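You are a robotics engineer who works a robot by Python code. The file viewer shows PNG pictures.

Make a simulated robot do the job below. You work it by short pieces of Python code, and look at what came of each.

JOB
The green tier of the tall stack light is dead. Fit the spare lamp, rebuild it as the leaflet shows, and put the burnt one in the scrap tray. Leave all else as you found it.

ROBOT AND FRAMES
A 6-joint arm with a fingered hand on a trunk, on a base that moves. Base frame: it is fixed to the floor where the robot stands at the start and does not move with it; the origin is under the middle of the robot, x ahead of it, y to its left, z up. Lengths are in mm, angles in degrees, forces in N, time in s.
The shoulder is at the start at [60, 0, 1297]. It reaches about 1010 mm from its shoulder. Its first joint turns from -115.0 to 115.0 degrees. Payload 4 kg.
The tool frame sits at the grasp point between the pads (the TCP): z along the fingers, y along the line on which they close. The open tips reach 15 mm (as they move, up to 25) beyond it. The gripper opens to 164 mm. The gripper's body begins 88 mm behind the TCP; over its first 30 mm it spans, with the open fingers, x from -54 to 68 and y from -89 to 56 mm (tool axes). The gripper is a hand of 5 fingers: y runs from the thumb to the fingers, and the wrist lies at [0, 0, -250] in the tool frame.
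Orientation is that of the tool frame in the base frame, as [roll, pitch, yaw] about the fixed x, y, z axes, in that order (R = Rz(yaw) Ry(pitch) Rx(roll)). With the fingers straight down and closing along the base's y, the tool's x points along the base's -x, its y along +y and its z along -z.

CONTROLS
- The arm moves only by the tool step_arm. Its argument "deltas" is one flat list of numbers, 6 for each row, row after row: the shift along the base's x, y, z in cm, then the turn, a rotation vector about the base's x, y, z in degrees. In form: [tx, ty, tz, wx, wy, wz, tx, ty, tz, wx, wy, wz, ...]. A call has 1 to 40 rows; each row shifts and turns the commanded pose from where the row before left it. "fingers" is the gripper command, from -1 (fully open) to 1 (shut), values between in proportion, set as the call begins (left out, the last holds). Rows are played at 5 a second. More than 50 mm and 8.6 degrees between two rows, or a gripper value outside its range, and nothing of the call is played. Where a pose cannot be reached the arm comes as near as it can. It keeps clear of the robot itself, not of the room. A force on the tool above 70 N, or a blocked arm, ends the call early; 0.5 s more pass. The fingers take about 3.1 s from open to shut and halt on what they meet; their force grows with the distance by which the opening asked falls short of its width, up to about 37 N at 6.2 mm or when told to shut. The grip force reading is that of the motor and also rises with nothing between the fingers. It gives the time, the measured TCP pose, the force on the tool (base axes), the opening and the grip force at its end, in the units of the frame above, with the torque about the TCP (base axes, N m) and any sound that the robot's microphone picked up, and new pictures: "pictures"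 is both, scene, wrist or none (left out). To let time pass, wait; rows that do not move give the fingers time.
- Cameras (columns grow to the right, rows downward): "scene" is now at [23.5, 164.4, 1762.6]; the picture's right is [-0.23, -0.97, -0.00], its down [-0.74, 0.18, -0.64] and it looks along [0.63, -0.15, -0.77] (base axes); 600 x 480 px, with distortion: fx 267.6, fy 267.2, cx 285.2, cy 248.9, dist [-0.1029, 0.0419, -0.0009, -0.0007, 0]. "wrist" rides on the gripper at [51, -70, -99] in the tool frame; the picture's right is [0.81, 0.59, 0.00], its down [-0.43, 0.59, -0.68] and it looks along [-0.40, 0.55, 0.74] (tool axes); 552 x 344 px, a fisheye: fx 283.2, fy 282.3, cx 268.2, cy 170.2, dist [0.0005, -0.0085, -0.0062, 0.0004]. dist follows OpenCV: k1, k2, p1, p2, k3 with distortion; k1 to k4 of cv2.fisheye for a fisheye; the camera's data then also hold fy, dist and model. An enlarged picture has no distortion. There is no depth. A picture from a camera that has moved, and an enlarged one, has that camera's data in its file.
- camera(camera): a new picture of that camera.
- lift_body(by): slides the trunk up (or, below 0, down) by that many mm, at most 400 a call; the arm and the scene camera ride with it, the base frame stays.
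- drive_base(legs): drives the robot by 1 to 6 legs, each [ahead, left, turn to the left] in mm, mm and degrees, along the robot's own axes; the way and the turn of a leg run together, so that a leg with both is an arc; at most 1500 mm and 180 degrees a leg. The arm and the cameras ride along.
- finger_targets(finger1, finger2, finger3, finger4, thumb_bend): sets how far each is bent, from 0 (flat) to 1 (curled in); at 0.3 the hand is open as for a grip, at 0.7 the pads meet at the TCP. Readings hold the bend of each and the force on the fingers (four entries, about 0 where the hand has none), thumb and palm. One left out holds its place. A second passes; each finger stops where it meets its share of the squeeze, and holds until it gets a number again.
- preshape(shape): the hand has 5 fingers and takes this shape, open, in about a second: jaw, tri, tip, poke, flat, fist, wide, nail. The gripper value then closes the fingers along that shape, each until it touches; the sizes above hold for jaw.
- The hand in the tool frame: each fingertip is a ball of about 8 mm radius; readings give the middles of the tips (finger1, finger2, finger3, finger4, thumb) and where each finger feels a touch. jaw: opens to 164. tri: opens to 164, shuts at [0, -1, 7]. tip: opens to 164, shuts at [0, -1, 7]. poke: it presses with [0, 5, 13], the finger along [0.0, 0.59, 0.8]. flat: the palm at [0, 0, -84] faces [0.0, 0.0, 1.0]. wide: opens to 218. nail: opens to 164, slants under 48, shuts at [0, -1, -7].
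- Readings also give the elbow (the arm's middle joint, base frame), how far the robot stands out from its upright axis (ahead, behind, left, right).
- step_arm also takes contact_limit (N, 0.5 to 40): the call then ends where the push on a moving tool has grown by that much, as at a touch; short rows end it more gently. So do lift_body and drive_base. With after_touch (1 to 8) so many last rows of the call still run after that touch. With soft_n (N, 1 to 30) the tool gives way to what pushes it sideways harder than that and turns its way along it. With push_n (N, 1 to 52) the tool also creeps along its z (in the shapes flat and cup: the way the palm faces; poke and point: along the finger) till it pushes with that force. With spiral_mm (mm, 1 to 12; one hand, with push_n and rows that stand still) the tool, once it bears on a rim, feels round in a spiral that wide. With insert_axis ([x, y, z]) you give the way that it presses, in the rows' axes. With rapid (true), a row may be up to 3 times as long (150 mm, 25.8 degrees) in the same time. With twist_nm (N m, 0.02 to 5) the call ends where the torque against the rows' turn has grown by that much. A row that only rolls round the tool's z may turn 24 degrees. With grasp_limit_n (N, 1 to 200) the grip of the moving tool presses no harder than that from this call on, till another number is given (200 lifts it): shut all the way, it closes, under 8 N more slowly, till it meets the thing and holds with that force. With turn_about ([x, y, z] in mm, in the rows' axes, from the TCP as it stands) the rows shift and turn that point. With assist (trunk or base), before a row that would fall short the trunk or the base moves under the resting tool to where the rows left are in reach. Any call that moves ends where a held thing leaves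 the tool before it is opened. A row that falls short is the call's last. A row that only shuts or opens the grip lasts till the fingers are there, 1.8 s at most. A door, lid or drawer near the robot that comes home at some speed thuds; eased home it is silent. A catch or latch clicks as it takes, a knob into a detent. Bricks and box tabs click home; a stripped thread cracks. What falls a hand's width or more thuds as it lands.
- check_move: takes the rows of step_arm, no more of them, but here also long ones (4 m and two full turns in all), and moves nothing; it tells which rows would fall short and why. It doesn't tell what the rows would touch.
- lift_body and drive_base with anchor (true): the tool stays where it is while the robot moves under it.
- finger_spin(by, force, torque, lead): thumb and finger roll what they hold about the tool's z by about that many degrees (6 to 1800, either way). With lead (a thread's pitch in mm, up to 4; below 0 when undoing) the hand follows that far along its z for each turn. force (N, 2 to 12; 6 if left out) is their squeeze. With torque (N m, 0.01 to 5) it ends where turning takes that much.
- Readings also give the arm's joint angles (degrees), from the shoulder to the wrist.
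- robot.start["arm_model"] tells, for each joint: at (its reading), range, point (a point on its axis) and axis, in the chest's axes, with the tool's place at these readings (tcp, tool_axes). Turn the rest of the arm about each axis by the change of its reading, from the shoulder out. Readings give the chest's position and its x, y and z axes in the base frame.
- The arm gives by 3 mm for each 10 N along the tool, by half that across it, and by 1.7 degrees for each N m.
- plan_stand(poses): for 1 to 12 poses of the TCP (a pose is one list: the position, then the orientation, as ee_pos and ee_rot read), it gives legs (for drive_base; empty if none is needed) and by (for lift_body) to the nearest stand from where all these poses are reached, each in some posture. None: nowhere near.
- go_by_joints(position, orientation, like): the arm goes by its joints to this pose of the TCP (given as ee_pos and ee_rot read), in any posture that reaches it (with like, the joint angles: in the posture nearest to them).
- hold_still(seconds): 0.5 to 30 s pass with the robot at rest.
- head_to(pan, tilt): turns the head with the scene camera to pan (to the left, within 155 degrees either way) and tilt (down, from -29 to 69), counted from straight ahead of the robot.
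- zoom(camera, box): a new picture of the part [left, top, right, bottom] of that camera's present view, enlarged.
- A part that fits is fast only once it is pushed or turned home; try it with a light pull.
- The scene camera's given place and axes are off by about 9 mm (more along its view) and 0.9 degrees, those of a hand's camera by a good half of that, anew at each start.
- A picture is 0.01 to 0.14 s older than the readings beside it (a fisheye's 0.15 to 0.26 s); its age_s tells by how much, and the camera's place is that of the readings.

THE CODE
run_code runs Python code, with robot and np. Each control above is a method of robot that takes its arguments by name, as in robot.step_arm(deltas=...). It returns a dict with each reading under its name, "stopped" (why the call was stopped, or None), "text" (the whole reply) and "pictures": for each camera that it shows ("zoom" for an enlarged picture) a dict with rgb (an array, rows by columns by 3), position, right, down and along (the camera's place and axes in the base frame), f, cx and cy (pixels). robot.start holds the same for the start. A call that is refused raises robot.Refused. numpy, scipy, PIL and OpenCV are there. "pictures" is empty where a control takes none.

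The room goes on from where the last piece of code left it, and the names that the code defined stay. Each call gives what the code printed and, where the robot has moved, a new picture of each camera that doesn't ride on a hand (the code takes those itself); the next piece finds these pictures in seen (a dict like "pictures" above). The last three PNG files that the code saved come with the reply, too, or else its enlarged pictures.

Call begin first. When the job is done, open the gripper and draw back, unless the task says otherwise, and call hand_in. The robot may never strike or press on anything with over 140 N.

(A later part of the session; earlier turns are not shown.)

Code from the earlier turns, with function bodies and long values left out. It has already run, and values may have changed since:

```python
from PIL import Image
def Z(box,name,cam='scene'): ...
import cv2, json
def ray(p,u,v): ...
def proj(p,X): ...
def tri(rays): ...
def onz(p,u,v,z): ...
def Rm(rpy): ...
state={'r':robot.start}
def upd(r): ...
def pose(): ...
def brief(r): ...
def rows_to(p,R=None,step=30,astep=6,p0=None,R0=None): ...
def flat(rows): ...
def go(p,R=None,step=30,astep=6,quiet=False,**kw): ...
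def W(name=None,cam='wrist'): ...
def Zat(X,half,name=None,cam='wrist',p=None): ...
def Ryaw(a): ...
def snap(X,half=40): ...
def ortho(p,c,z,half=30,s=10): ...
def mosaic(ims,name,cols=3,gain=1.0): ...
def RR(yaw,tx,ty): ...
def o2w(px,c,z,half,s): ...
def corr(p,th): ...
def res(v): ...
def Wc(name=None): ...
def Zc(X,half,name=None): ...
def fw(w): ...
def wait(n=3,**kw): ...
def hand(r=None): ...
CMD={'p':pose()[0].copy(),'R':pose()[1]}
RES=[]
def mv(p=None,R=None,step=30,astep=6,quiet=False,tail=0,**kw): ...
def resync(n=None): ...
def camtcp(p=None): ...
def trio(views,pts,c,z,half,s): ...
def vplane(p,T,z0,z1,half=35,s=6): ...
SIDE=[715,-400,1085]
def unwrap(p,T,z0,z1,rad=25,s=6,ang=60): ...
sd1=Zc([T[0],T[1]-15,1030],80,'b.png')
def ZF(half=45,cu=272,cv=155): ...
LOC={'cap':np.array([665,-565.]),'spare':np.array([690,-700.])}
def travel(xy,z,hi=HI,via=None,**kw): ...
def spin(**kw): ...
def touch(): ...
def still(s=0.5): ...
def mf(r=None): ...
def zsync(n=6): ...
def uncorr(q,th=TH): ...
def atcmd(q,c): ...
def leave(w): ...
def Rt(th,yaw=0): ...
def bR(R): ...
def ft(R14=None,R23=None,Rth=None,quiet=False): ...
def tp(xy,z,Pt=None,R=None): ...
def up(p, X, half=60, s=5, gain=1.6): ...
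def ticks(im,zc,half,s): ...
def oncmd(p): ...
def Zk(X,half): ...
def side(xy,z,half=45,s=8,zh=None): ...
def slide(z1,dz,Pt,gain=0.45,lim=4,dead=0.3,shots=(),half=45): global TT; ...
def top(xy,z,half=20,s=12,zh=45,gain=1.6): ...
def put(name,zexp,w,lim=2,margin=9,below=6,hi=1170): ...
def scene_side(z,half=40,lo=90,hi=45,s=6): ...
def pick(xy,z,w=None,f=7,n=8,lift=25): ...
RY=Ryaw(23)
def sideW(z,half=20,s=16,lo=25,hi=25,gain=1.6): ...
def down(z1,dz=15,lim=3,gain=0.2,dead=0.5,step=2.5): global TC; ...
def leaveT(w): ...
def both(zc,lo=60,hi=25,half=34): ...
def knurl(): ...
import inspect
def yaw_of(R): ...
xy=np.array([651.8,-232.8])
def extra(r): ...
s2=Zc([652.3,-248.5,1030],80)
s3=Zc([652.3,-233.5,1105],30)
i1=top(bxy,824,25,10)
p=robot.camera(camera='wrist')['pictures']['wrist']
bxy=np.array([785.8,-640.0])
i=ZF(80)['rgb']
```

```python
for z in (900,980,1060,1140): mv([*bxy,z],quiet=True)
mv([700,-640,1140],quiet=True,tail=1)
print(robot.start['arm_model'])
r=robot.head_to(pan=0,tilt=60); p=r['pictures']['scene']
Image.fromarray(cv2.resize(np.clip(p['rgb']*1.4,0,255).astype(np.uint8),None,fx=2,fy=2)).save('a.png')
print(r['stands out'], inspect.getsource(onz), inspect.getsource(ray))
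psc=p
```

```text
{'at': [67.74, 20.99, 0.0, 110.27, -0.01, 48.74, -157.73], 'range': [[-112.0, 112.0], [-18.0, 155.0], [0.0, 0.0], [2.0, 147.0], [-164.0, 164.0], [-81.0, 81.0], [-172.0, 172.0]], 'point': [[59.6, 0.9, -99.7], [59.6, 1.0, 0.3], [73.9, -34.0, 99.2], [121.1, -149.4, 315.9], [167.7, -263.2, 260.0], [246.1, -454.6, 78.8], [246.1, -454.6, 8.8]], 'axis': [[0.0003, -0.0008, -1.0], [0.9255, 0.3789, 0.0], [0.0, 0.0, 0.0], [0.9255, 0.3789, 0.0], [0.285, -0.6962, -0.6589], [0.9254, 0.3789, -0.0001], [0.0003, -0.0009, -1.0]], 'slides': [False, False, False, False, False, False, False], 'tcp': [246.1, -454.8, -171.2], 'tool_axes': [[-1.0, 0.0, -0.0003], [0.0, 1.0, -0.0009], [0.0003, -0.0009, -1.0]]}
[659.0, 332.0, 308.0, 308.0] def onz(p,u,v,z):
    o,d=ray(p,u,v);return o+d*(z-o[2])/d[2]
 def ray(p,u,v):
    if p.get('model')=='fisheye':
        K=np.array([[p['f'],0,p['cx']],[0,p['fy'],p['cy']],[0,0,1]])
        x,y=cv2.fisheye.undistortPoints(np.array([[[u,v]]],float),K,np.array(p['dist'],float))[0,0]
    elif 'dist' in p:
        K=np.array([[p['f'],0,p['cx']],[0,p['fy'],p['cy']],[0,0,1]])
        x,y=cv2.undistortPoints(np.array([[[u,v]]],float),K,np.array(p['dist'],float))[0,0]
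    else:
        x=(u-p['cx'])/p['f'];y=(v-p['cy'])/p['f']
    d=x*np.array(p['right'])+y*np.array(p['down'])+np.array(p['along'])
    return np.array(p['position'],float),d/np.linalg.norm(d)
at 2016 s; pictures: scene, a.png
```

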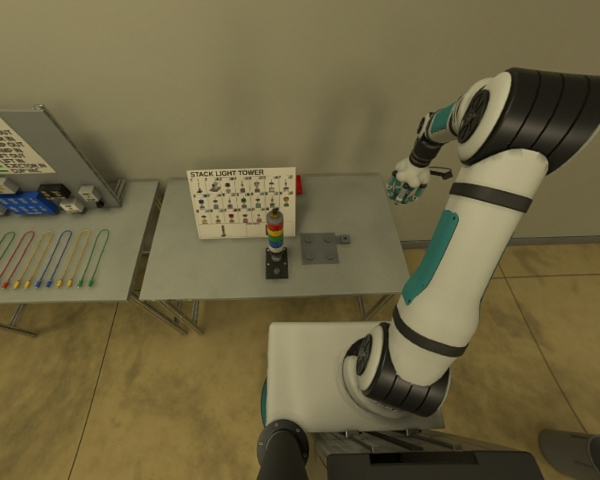

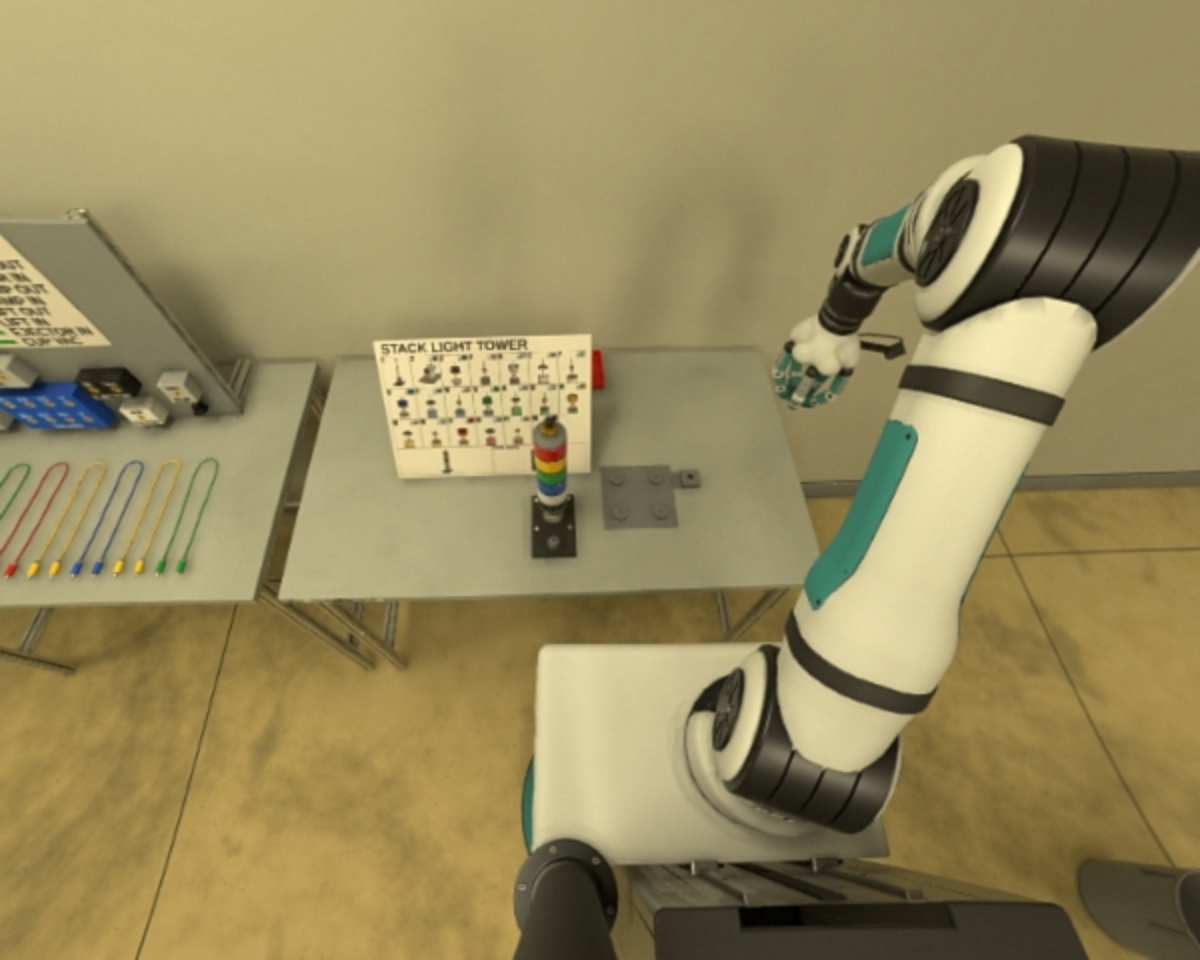

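```python
f=lambda u,v,z: np.round(onz(psc,u/2,v/2,z))
print('table', f(280,598,800),f(800,585,800),f(757,348,800),f(335,360,800))
print('leg feet', f(727,640,0),f(403,668,0),f(370,668,0))
print('deck', [f(540,647,z) for z in (1150,1200,1250)], f(780,645,1200))
print('tray', f(603,352,820),f(604,388,820))
print('leaflet', f(591,335,1056), f(590,472,800))
print('base', f(522,800,300),f(522,800,200))
# reach model
def reach(base,zs,tcp,L=250):
    sh=np.array([base[0]+60,base[1],zs]); w=np.array(tcp)+[0,0,L]; return np.linalg.norm(w-sh)
m=robot.start['arm_model']; P=np.array(m['point']); print(np.linalg.norm(P[3]-P[1]),np.linalg.norm(P[5]-P[3]),np.linalg.norm(np.array(m['tcp'])-P[5]))
for b in [(260,-400),(295,-400),(330,-400),(360,-400)]:
    print(b,[round(reach(b,zs,[1040,-290,825])) for zs in (1345,1250,1200,1150)])
```

```text
table [463. 317. 800.] [ 492. -723.  800.] [1148. -753.  800.] [1107.  348.  800.]
leg feet [ 594. -797.    0.] [499. 294.   0.] [497. 406.   0.]
deck [array([ 283., -226., 1150.]), array([ 271., -229., 1200.]), array([ 258., -232., 1250.])] [ 270. -501. 1200.]
tray [1107. -345.  820.] [ 987. -344.  820.]
leaflet [ 915. -303. 1056.] [ 760. -306.  800.]
base [ 110. -142.  300.] [ 109. -134.  200.]
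354.97291445968096 406.18770291578255 250.0000799999872
(260, -400) [777, 749, 739, 732]
(295, -400) [744, 716, 705, 698]
(330, -400) [712, 682, 671, 663]
(360, -400) [685, 654, 642, 634]
at 2016 s; pictures: none, as the robot has not moved
```

```python
r=upd(robot.drive_base(legs=[[0,115,0],[205,0,0]])); brief(r); print(r['robot x, y, heading'],extra(r))
CMD['p'],CMD['R']=pose()[0].copy(),pose()[1]; RES.clear(); hand()
p=r['pictures']['scene']
Image.fromarray(cv2.resize(np.clip(p['rgb']*1.4,0,255).astype(np.uint8),None,fx=2,fy=2)).save('a.png')
```

```text
t 2019.6 pos [905.3, -523.9, 1139.8] rot [179.8, -0.1, -156.6] F [1.0, 0.3, -0.7] T [0.02, -0.01, 0.0] w 14.9 ff 7.0 stop None
[307.2, -338.1, 0.1] []
w 14.9 ff 7.0 [6.4, 8.3, 8.1, 5.8, 8.5, 0.0] tips [[15.1, -3.2, 6.9], [10.0, 15.3, 7.2], [-9.7, 14.3, 7.5], [-16.4, -5.2, 5.6], [0.5, -15.8, 7.3]]
at 2020 s; pictures: scene, a.png
```

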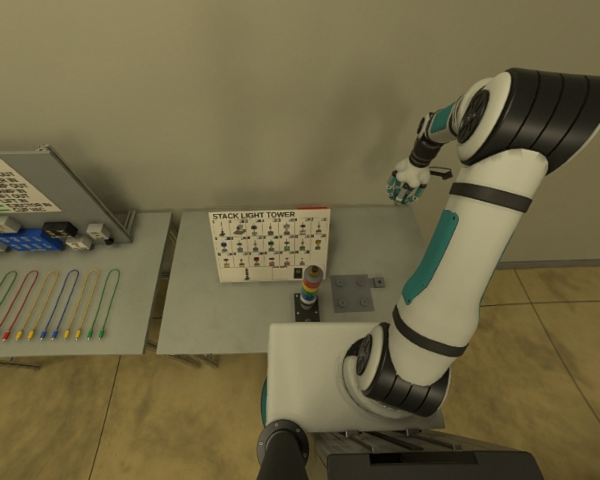

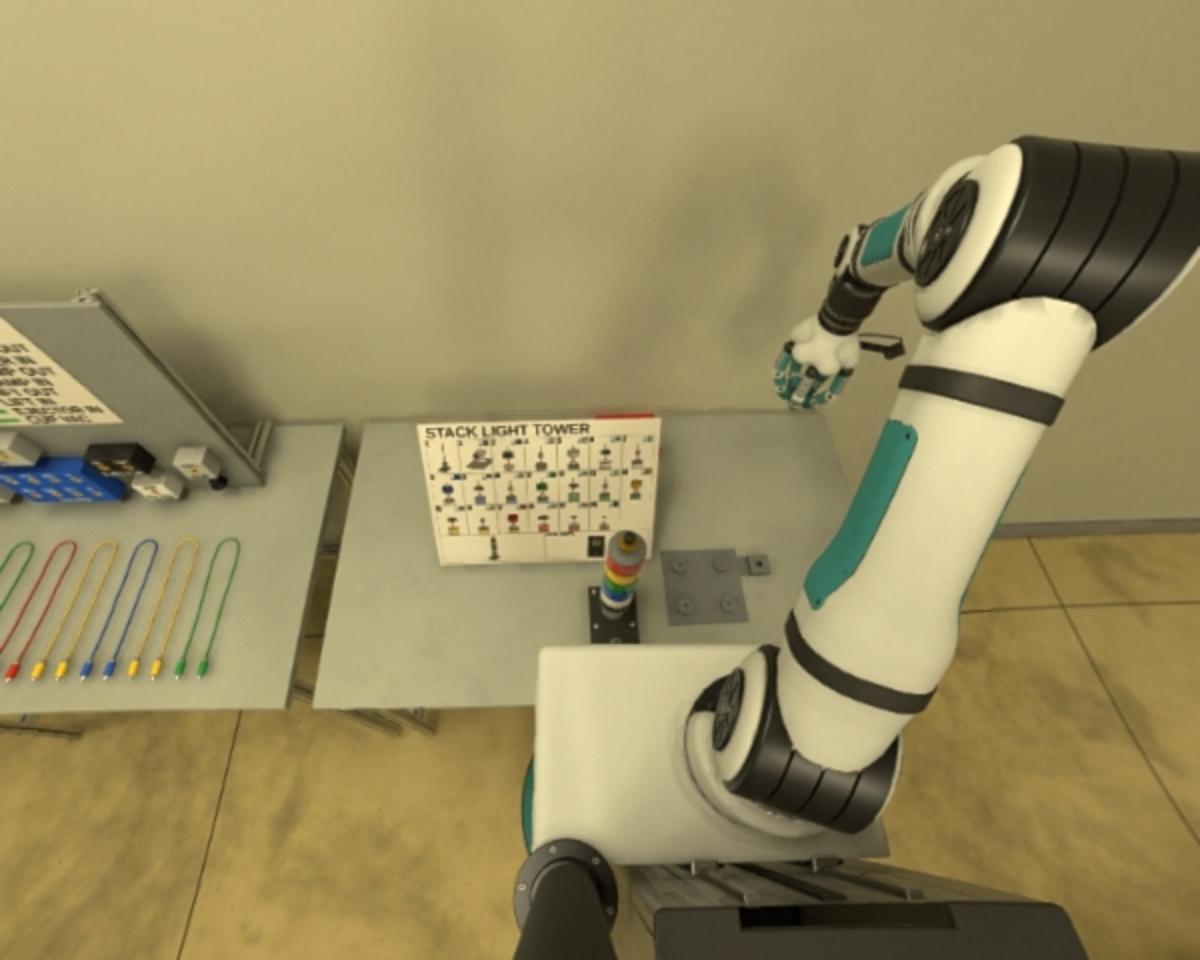

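```python
r=upd(robot.lift_body(by=-55)); brief(r); print(r['chest position'])
CMD['p'],CMD['R']=pose()[0].copy(),pose()[1]; RES.clear()
R36=Ryaw(36)
rows=rows_to([1020,-480,1000],R36,40,6,p0=CMD['p'],R0=CMD['R'])+rows_to([1020,-480,930],R36,40,6,p0=np.array([1020,-480,1000.]),R0=R36)+rows_to([1040,-290,900],R36,40,6,p0=np.array([1020,-480,930.]),R0=R36)+rows_to([1040,-290,818],R36,40,6,p0=np.array([1040,-290,900.]),R0=R36)
print(robot.check_move(deltas=flat(rows))['text'])
mv([1010,-480,1020],R36,quiet=True,tail=1)
mv([1020,-470,960],tail=2); still(1)
w1=Wc()
Image.fromarray(cv2.resize(np.clip(w1['rgb'][::-1,::-1]*1.4,0,255).astype(np.uint8),None,fx=2,fy=2)).save('a.png')
print(state['r']['elbow'],state['r']['joint angles'])
```

```text
t 2020.8 pos [905.1, -523.2, 1084.6] rot [179.8, 0.0, -156.6] F [0.9, 0.1, 0.0] T [0.03, 0.01, 0.01] w 14.9 ff 6.7 stop None
[308.1, -332.5, 1291.6]
every row is in reach
fingertips at the last pose, as now bent (base frame): [[1030.0, -303.0, 811.0], [1023.0, -285.0, 811.0], [1039.0, -273.0, 810.0], [1055.0, -285.0, 812.0], [1049.0, -304.0, 811.0]]
cmd [1020. -470.  960.] t 2023.6 pos [1019.7, -469.6, 960.7] rot [179.9, 0.1, -144.0] F [0.4, -0.3, -0.2] T [0.02, 0.04, 0.03] w 14.9 ff 7.2 stop None
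[687.4, -397.9, 1434.4] [12.1, 59.8, 0.0, 68.9, 0.1, 51.1, -138.0]
at 2025 s; pictures: scene, a.png
```

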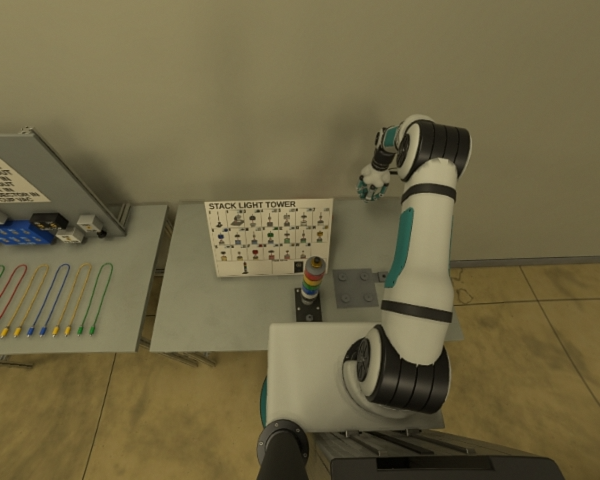

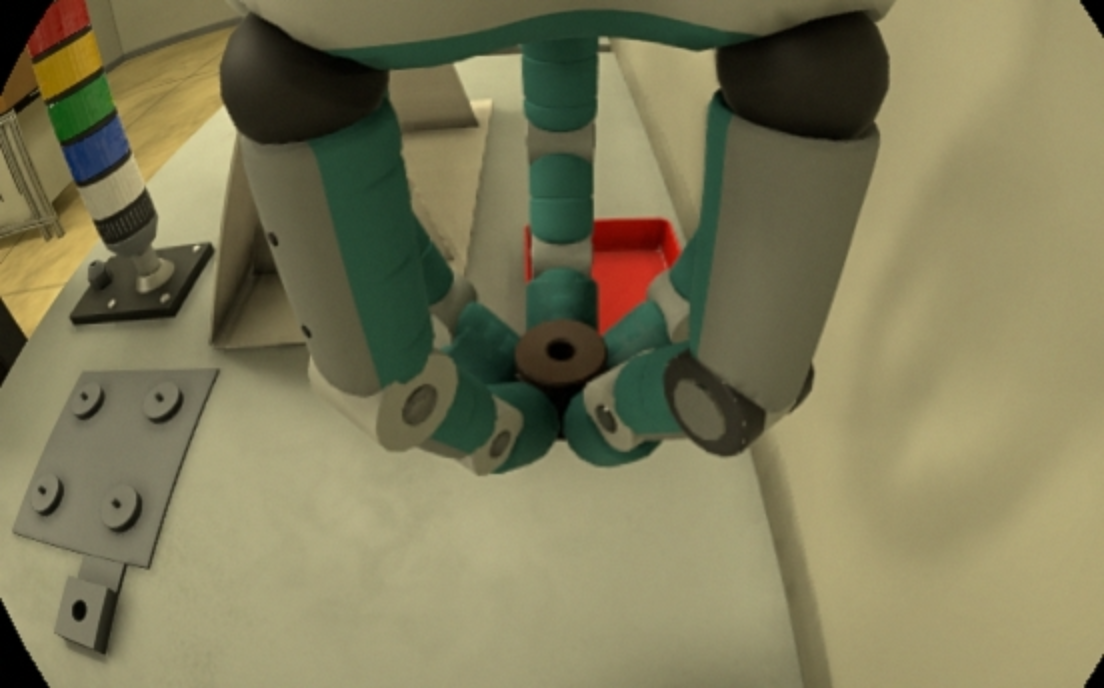

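```python
mv([1030,-380,990],step=15,quiet=True,contact_limit=6)
r=mv([1035,-285,990],step=15,contact_limit=6,tail=2); still(1)
w2=Wc(); print(state['r']['elbow'])
o=[]
for w in (w1,w2):
    im=np.clip(ortho(w,[1040,-280],820,150,2)*1.4,0,255).astype(np.uint8); cv2.drawMarker(im,(300,300),(255,0,255),cv2.MARKER_CROSS,14,1); o.append(im)
mosaic(o+[np.clip(w2['rgb'][::-1,::-1]*1.4,0,255).astype(np.uint8)],'a.png',3)
```

```text
cmd [1035. -285.  990.] t 2034.0 pos [1035.0, -285.5, 989.7] rot [179.9, 0.1, -144.0] F [0.8, -0.4, 0.6] T [0.0, -0.01, 0.02] w 15.4 ff 6.8 stop None
[683.9, -308.4, 1451.2]
at 2035 s; pictures: scene, a.png
```

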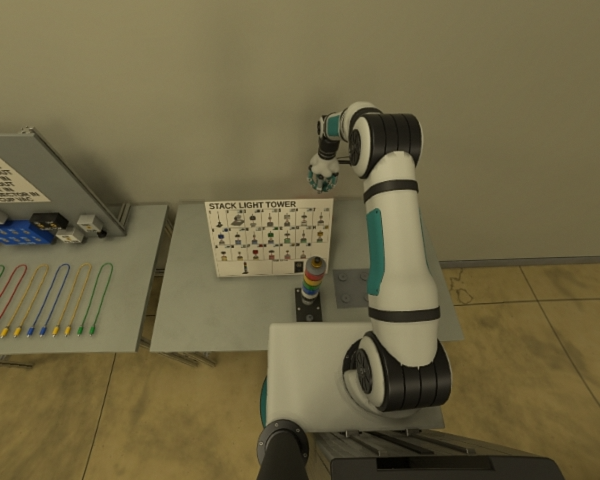

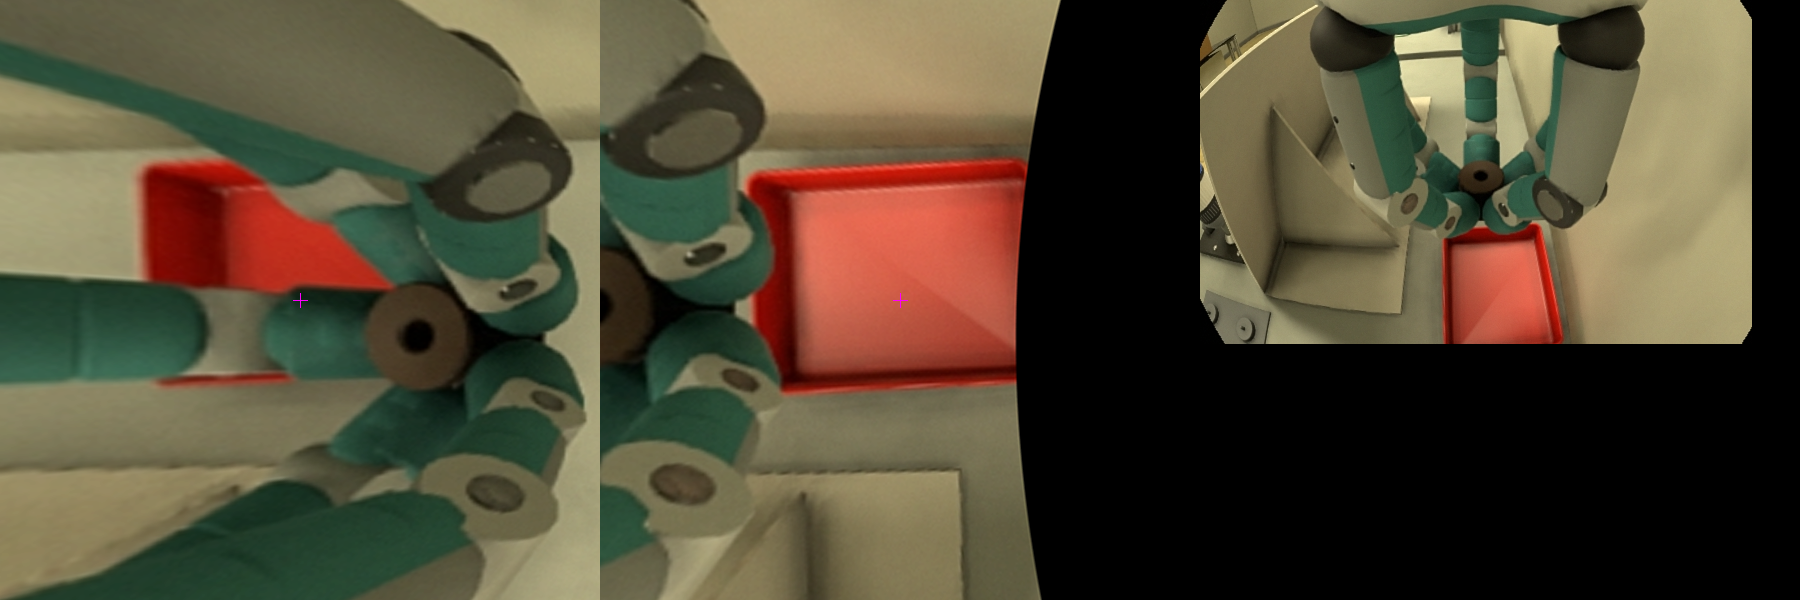

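```python
sxy=np.array([1046.,-283.])
r=mv([*sxy,950],step=8,contact_limit=4,quiet=True)
if not r['stopped']: r=mv([*sxy,860],step=5,contact_limit=3,tail=1)
still(1); print(mf(),state['r']['elbow'])
w3=Wc()
Image.fromarray(cv2.resize(np.clip(w3['rgb'][::-1,::-1]*1.4,0,255).astype(np.uint8),None,fx=2,fy=2)).save('a.png')
z=robot.zoom(camera='scene',box=[270,130,410,242])['pictures']['zoom']; Image.fromarray(np.clip(z['rgb']*1.4,0,255).astype(np.uint8)).save('b.png')
```

```text
cmd [1046. -283.  860.] t 2041.4 pos [1043.9, -283.6, 858.5] rot [179.9, 0.0, -144.0] F [0.2, -0.4, 0.3] T [-0.01, 0.0, -0.03] w 14.7 ff 7.3 stop None
[ 0.08 -0.01  0.02] [716.4, -308.4, 1353.6]
at 2042 s; pictures: scene, a.png, b.png
```

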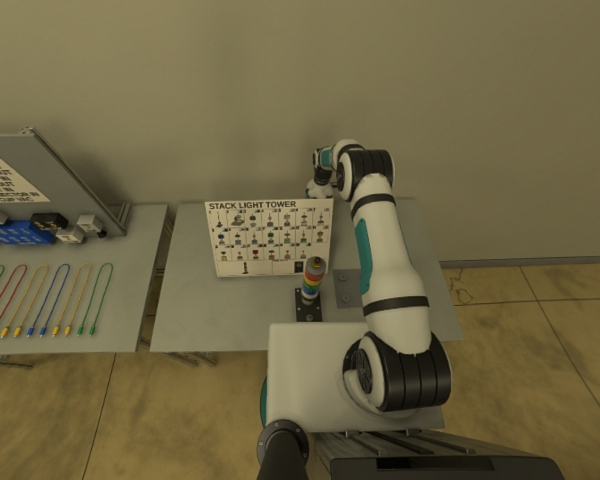

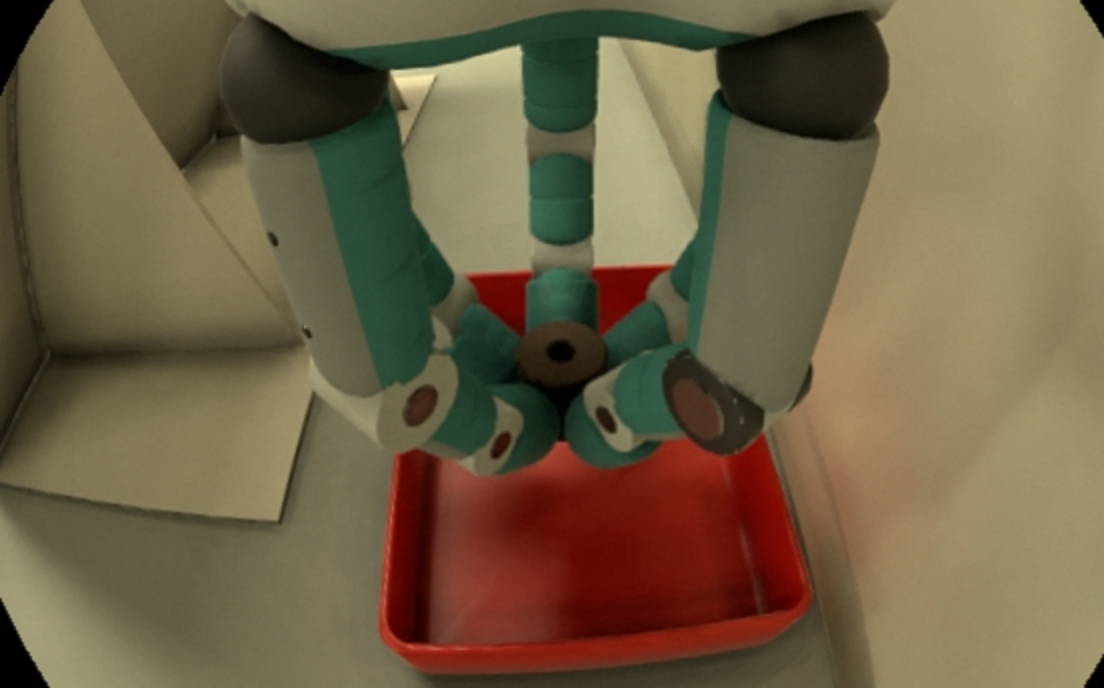

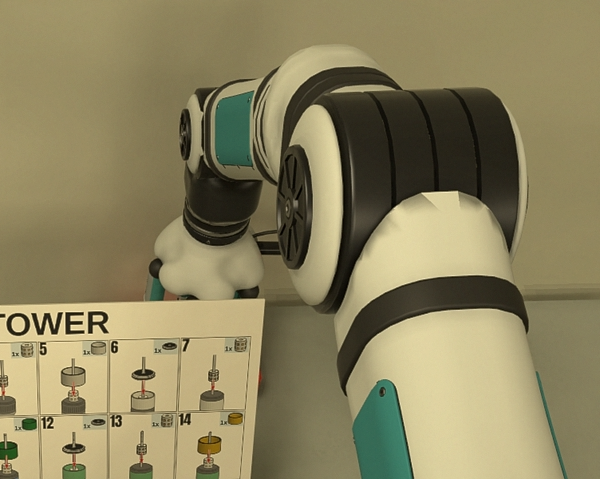

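```python
sxy=np.array([1049.,-281.])
r=mv([*sxy,836],step=2.5,contact_limit=2,tail=1)
if not r['stopped']: r=mv([*sxy,816],step=0.7,contact_limit=2)
still(1); print(mf(),CMD['p']); hand(); touch()
w3=Wc()
Image.fromarray(cv2.resize(np.clip(w3['rgb'][::-1,::-1]*1.4,0,255).astype(np.uint8),None,fx=2,fy=2)).save('a.png')
```

```text
cmd [1049. -281.  836.] t 2044.8 pos [1049.0, -281.7, 835.5] rot [179.9, 0.0, -144.0] F [0.5, 0.7, -0.2] T [0.02, 0.03, -0.04] w 15.4 ff 7.3 stop None
!! stopped in row 18: the force on the tool changed by as much as was asked; the commanded pose now lies on the row's line, as far along as the tool got []
cmd [1049.  -281.   824.3] t 2049.0 pos [1049.6, -282.3, 824.3] rot [179.9, 0.1, -144.0] F [-0.3, 0.3, 1.5] T [0.01, -0.02, -0.01] w 14.2 ff 6.8 stop stopped in row 18: the force on the tool changed by as much as was asked; the commanded pose now lies on the row's line, as far along as the tool got
[0.17 0.12 1.09] [1049.  -281.   824.3]
w 14.2 ff 6.8 [7.0, 7.4, 8.6, 5.9, 8.3, 0.0] tips [[14.6, -4.6, 6.9], [10.0, 15.3, 7.2], [-10.3, 14.2, 8.7], [-16.5, -4.7, 5.7], [0.5, -15.8, 7.3]]
touch [[9.3, -3.4, 7.5], [5.8, 10.0, 7.1], [-7.0, 9.4, 8.3], [-11.1, -2.1, 5.8], [1.0, -11.4, 7.4]]
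at 2050 s; pictures: scene, a.png
```

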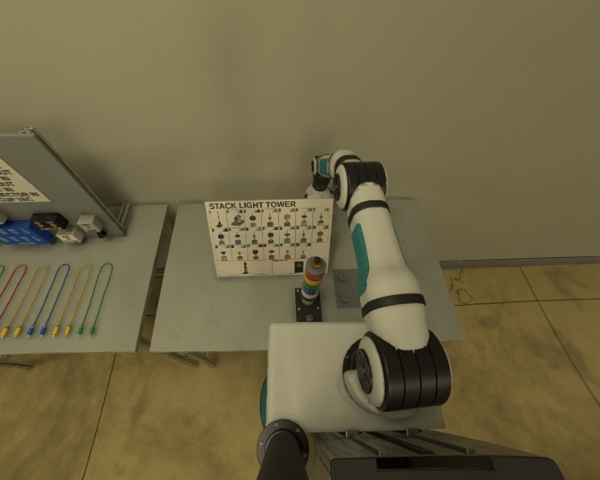

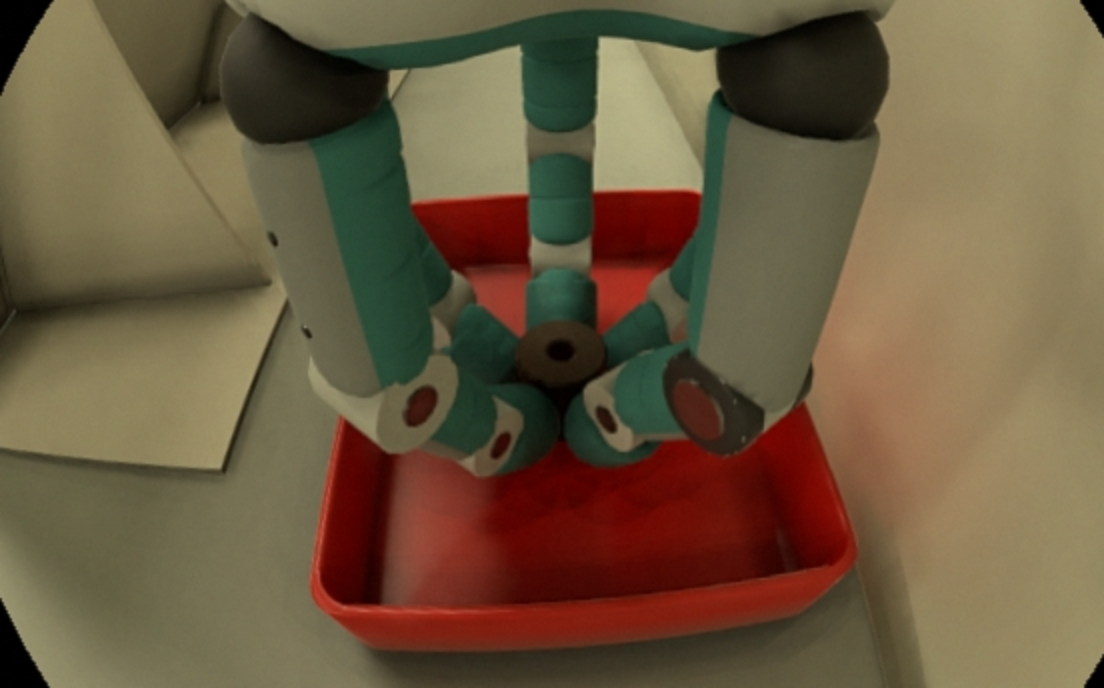

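```python
r=wait(6,fingers=fw(34)); still(1); print(mf(),extra(r)); hand()
a=Wc()['rgb'][::-1,::-1]
r=mv([*sxy,870],step=5,quiet=True,contact_limit=4); print(extra(r))
r=mv([*sxy,930],step=12,tail=1); still(1)
b=Wc()['rgb'][::-1,::-1]
c=Zc([1049,-281,812],60)['rgb'][::-1,::-1]
mosaic([a,b,c],'a.png',3,1.5)
```

```text
[ 0.18  0.01 -0.19] []
w 34.4 ff 0.1 [0.0, 0.0, 0.1, 0.0, 0.1, 0.1] tips [[24.3, -7.1, 7.2], [15.0, 20.4, 6.4], [-14.8, 20.5, 7.0], [-24.3, -7.7, 5.8], [0.1, -25.7, 7.3]]
[]
cmd [1049. -281.  930.] t 2057.1 pos [1049.7, -280.9, 930.4] rot [179.9, 0.1, -144.0] F [0.4, -0.7, -0.2] T [0.01, -0.01, -0.01] w 34.4 ff 0.1 stop None
at 2058 s; pictures: scene, a.png
```

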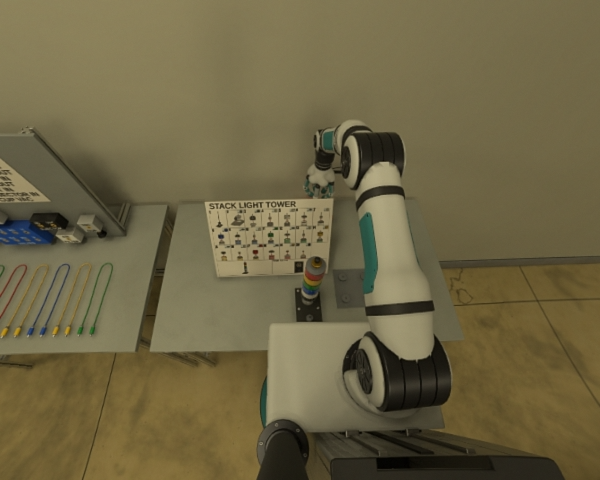

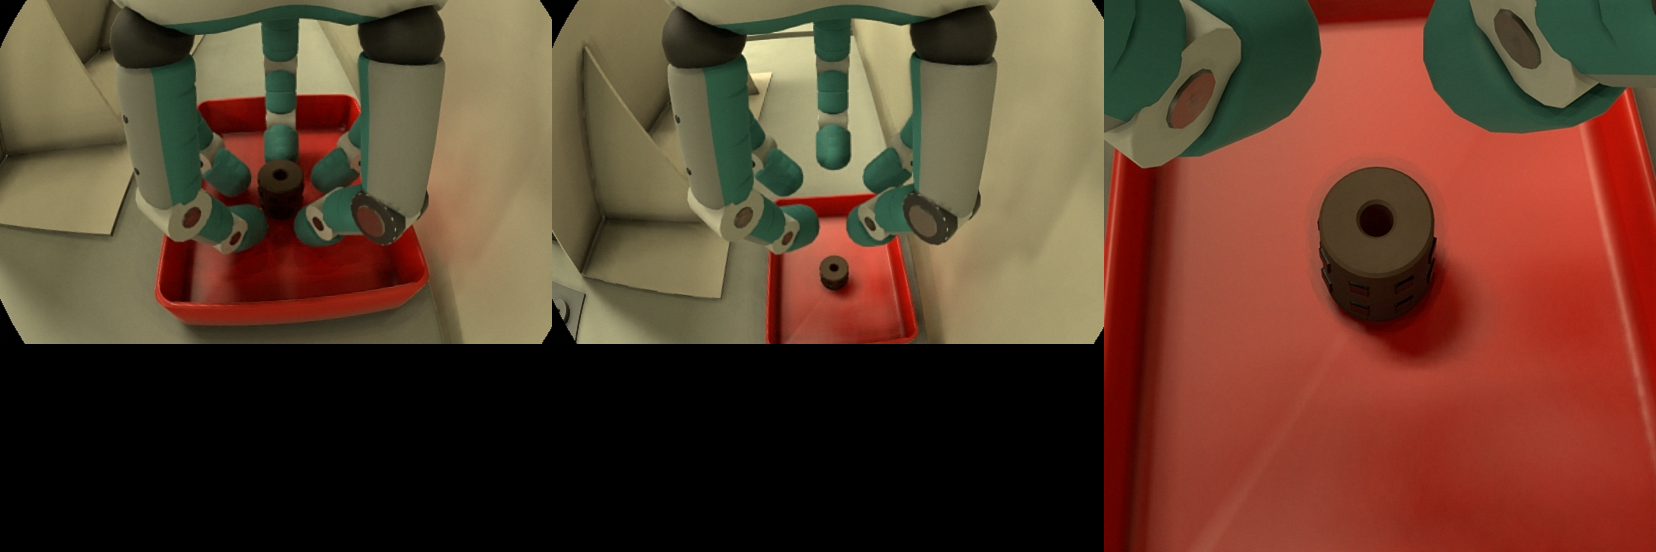

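```python
mv([*sxy,1020],step=20,quiet=True)
mv([1020,-480,1060],step=25,quiet=True)
mv([880,-560,1140],RY,quiet=True,tail=1)
r=upd(robot.lift_body(by=55))
r=upd(robot.drive_base(legs=[[-205,0,0]])); brief(r); print(r['robot x, y, heading'],extra(r))
CMD['p'],CMD['R']=pose()[0].copy(),pose()[1]; RES.clear()
r=wait(8,fingers=-1)
r=robot.head_to(pan=0,tilt=50); p=r['pictures']['scene']
uv=proj(p,np.array([[915,115,1056],[915,-306,1056],[760,115,800],[760,-306,800],[652,-233,800],[560,-233,800]],float)); print(uv)
Image.fromarray(cv2.resize(np.clip(p['rgb']*1.4,0,255).astype(np.uint8),None,fx=2,fy=2)).save('a.png')
```

```text
t 2067.9 pos [674.1, -561.4, 1195.8] rot [179.9, -0.1, -157.1] F [-1.2, -0.1, -0.1] T [0.01, 0.0, 0.02] w 34.4 ff 0.0 stop None
[101.7, -336.1, 0.3] []
[[221.13 219.53]
 [324.59 219.56]
 [226.37 285.58]
 [321.26 285.81]
 [305.92 307.83]
 [306.94 328.61]]
at 2073 s; pictures: scene, a.png
```

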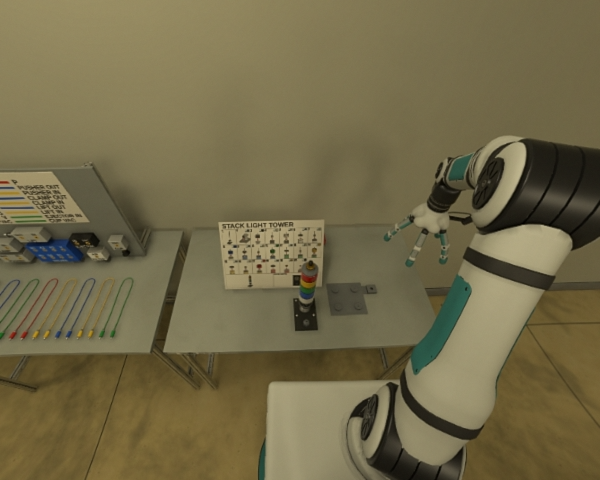

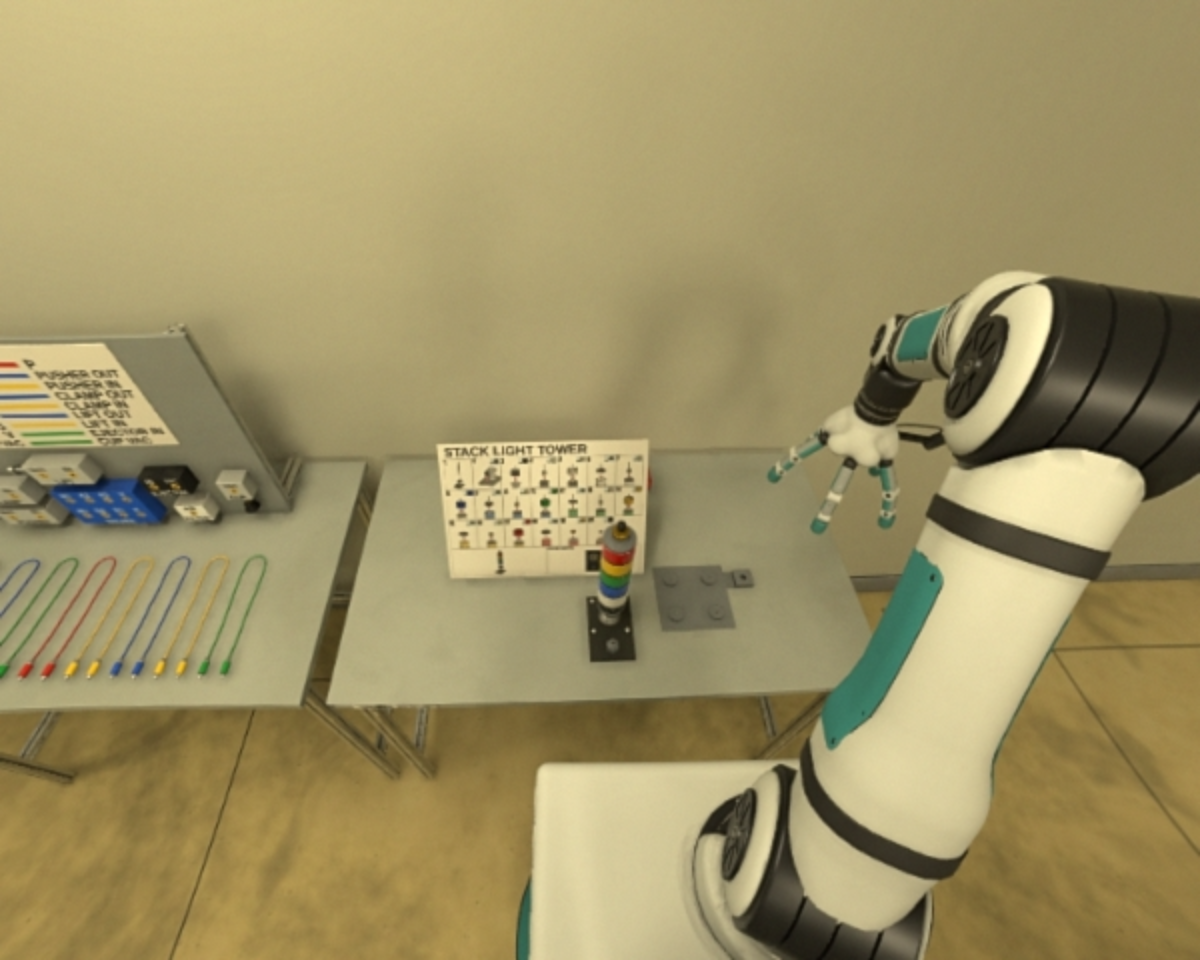

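```python
ims=[]
for box in ([216,216,280,267],[268,216,332,267],[216,250,280,301],[268,250,332,301]):
    ims.append(robot.zoom(camera='scene',box=box)['pictures']['zoom']['rgb'])
mosaic(ims,'a.png',2,1.5)
t=robot.zoom(camera='scene',box=[275,252,385,340])['pictures']['zoom']['rgb']
mosaic([cv2.resize(t,None,fx=1.6,fy=1.6)],'b.png',1,1.5)
```

```text
at 2073 s; pictures: a.png, b.png
```

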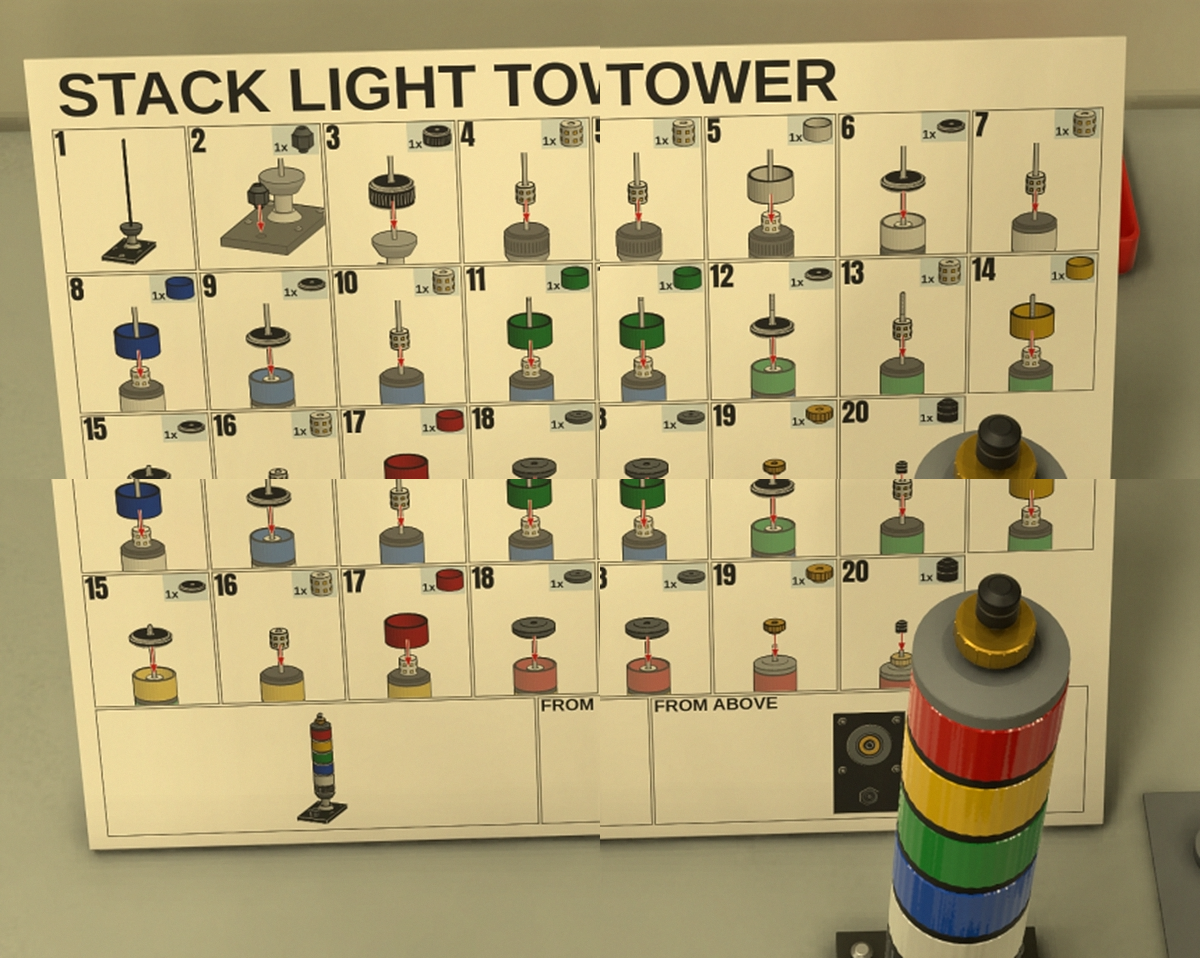

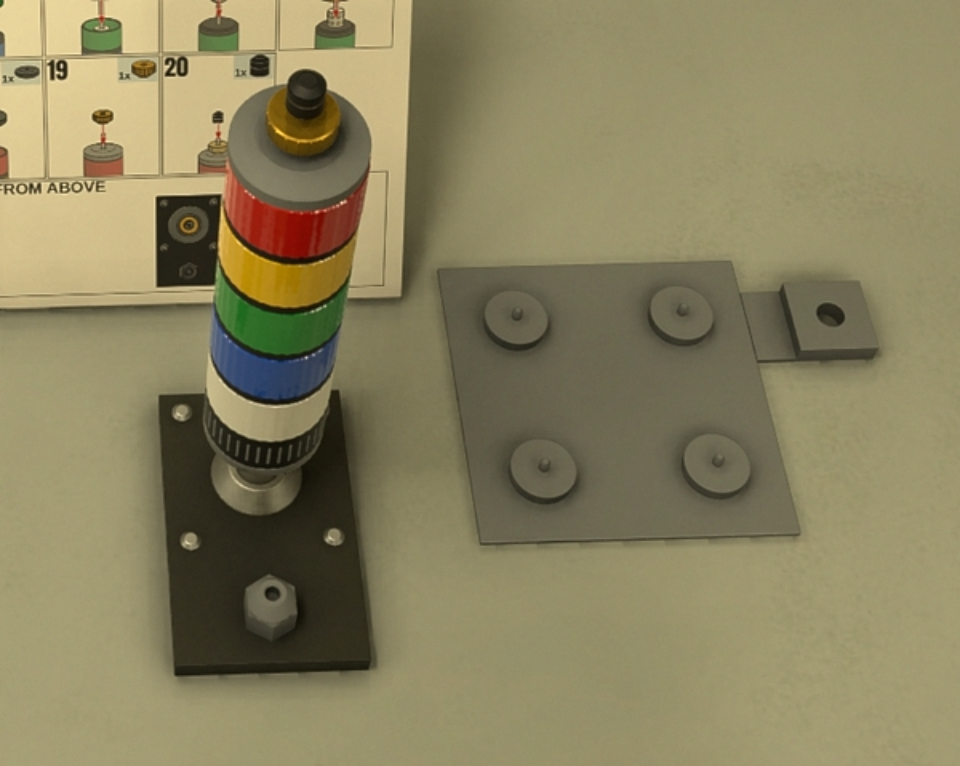

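Request:
hand_in()

```text
Handed in.
```

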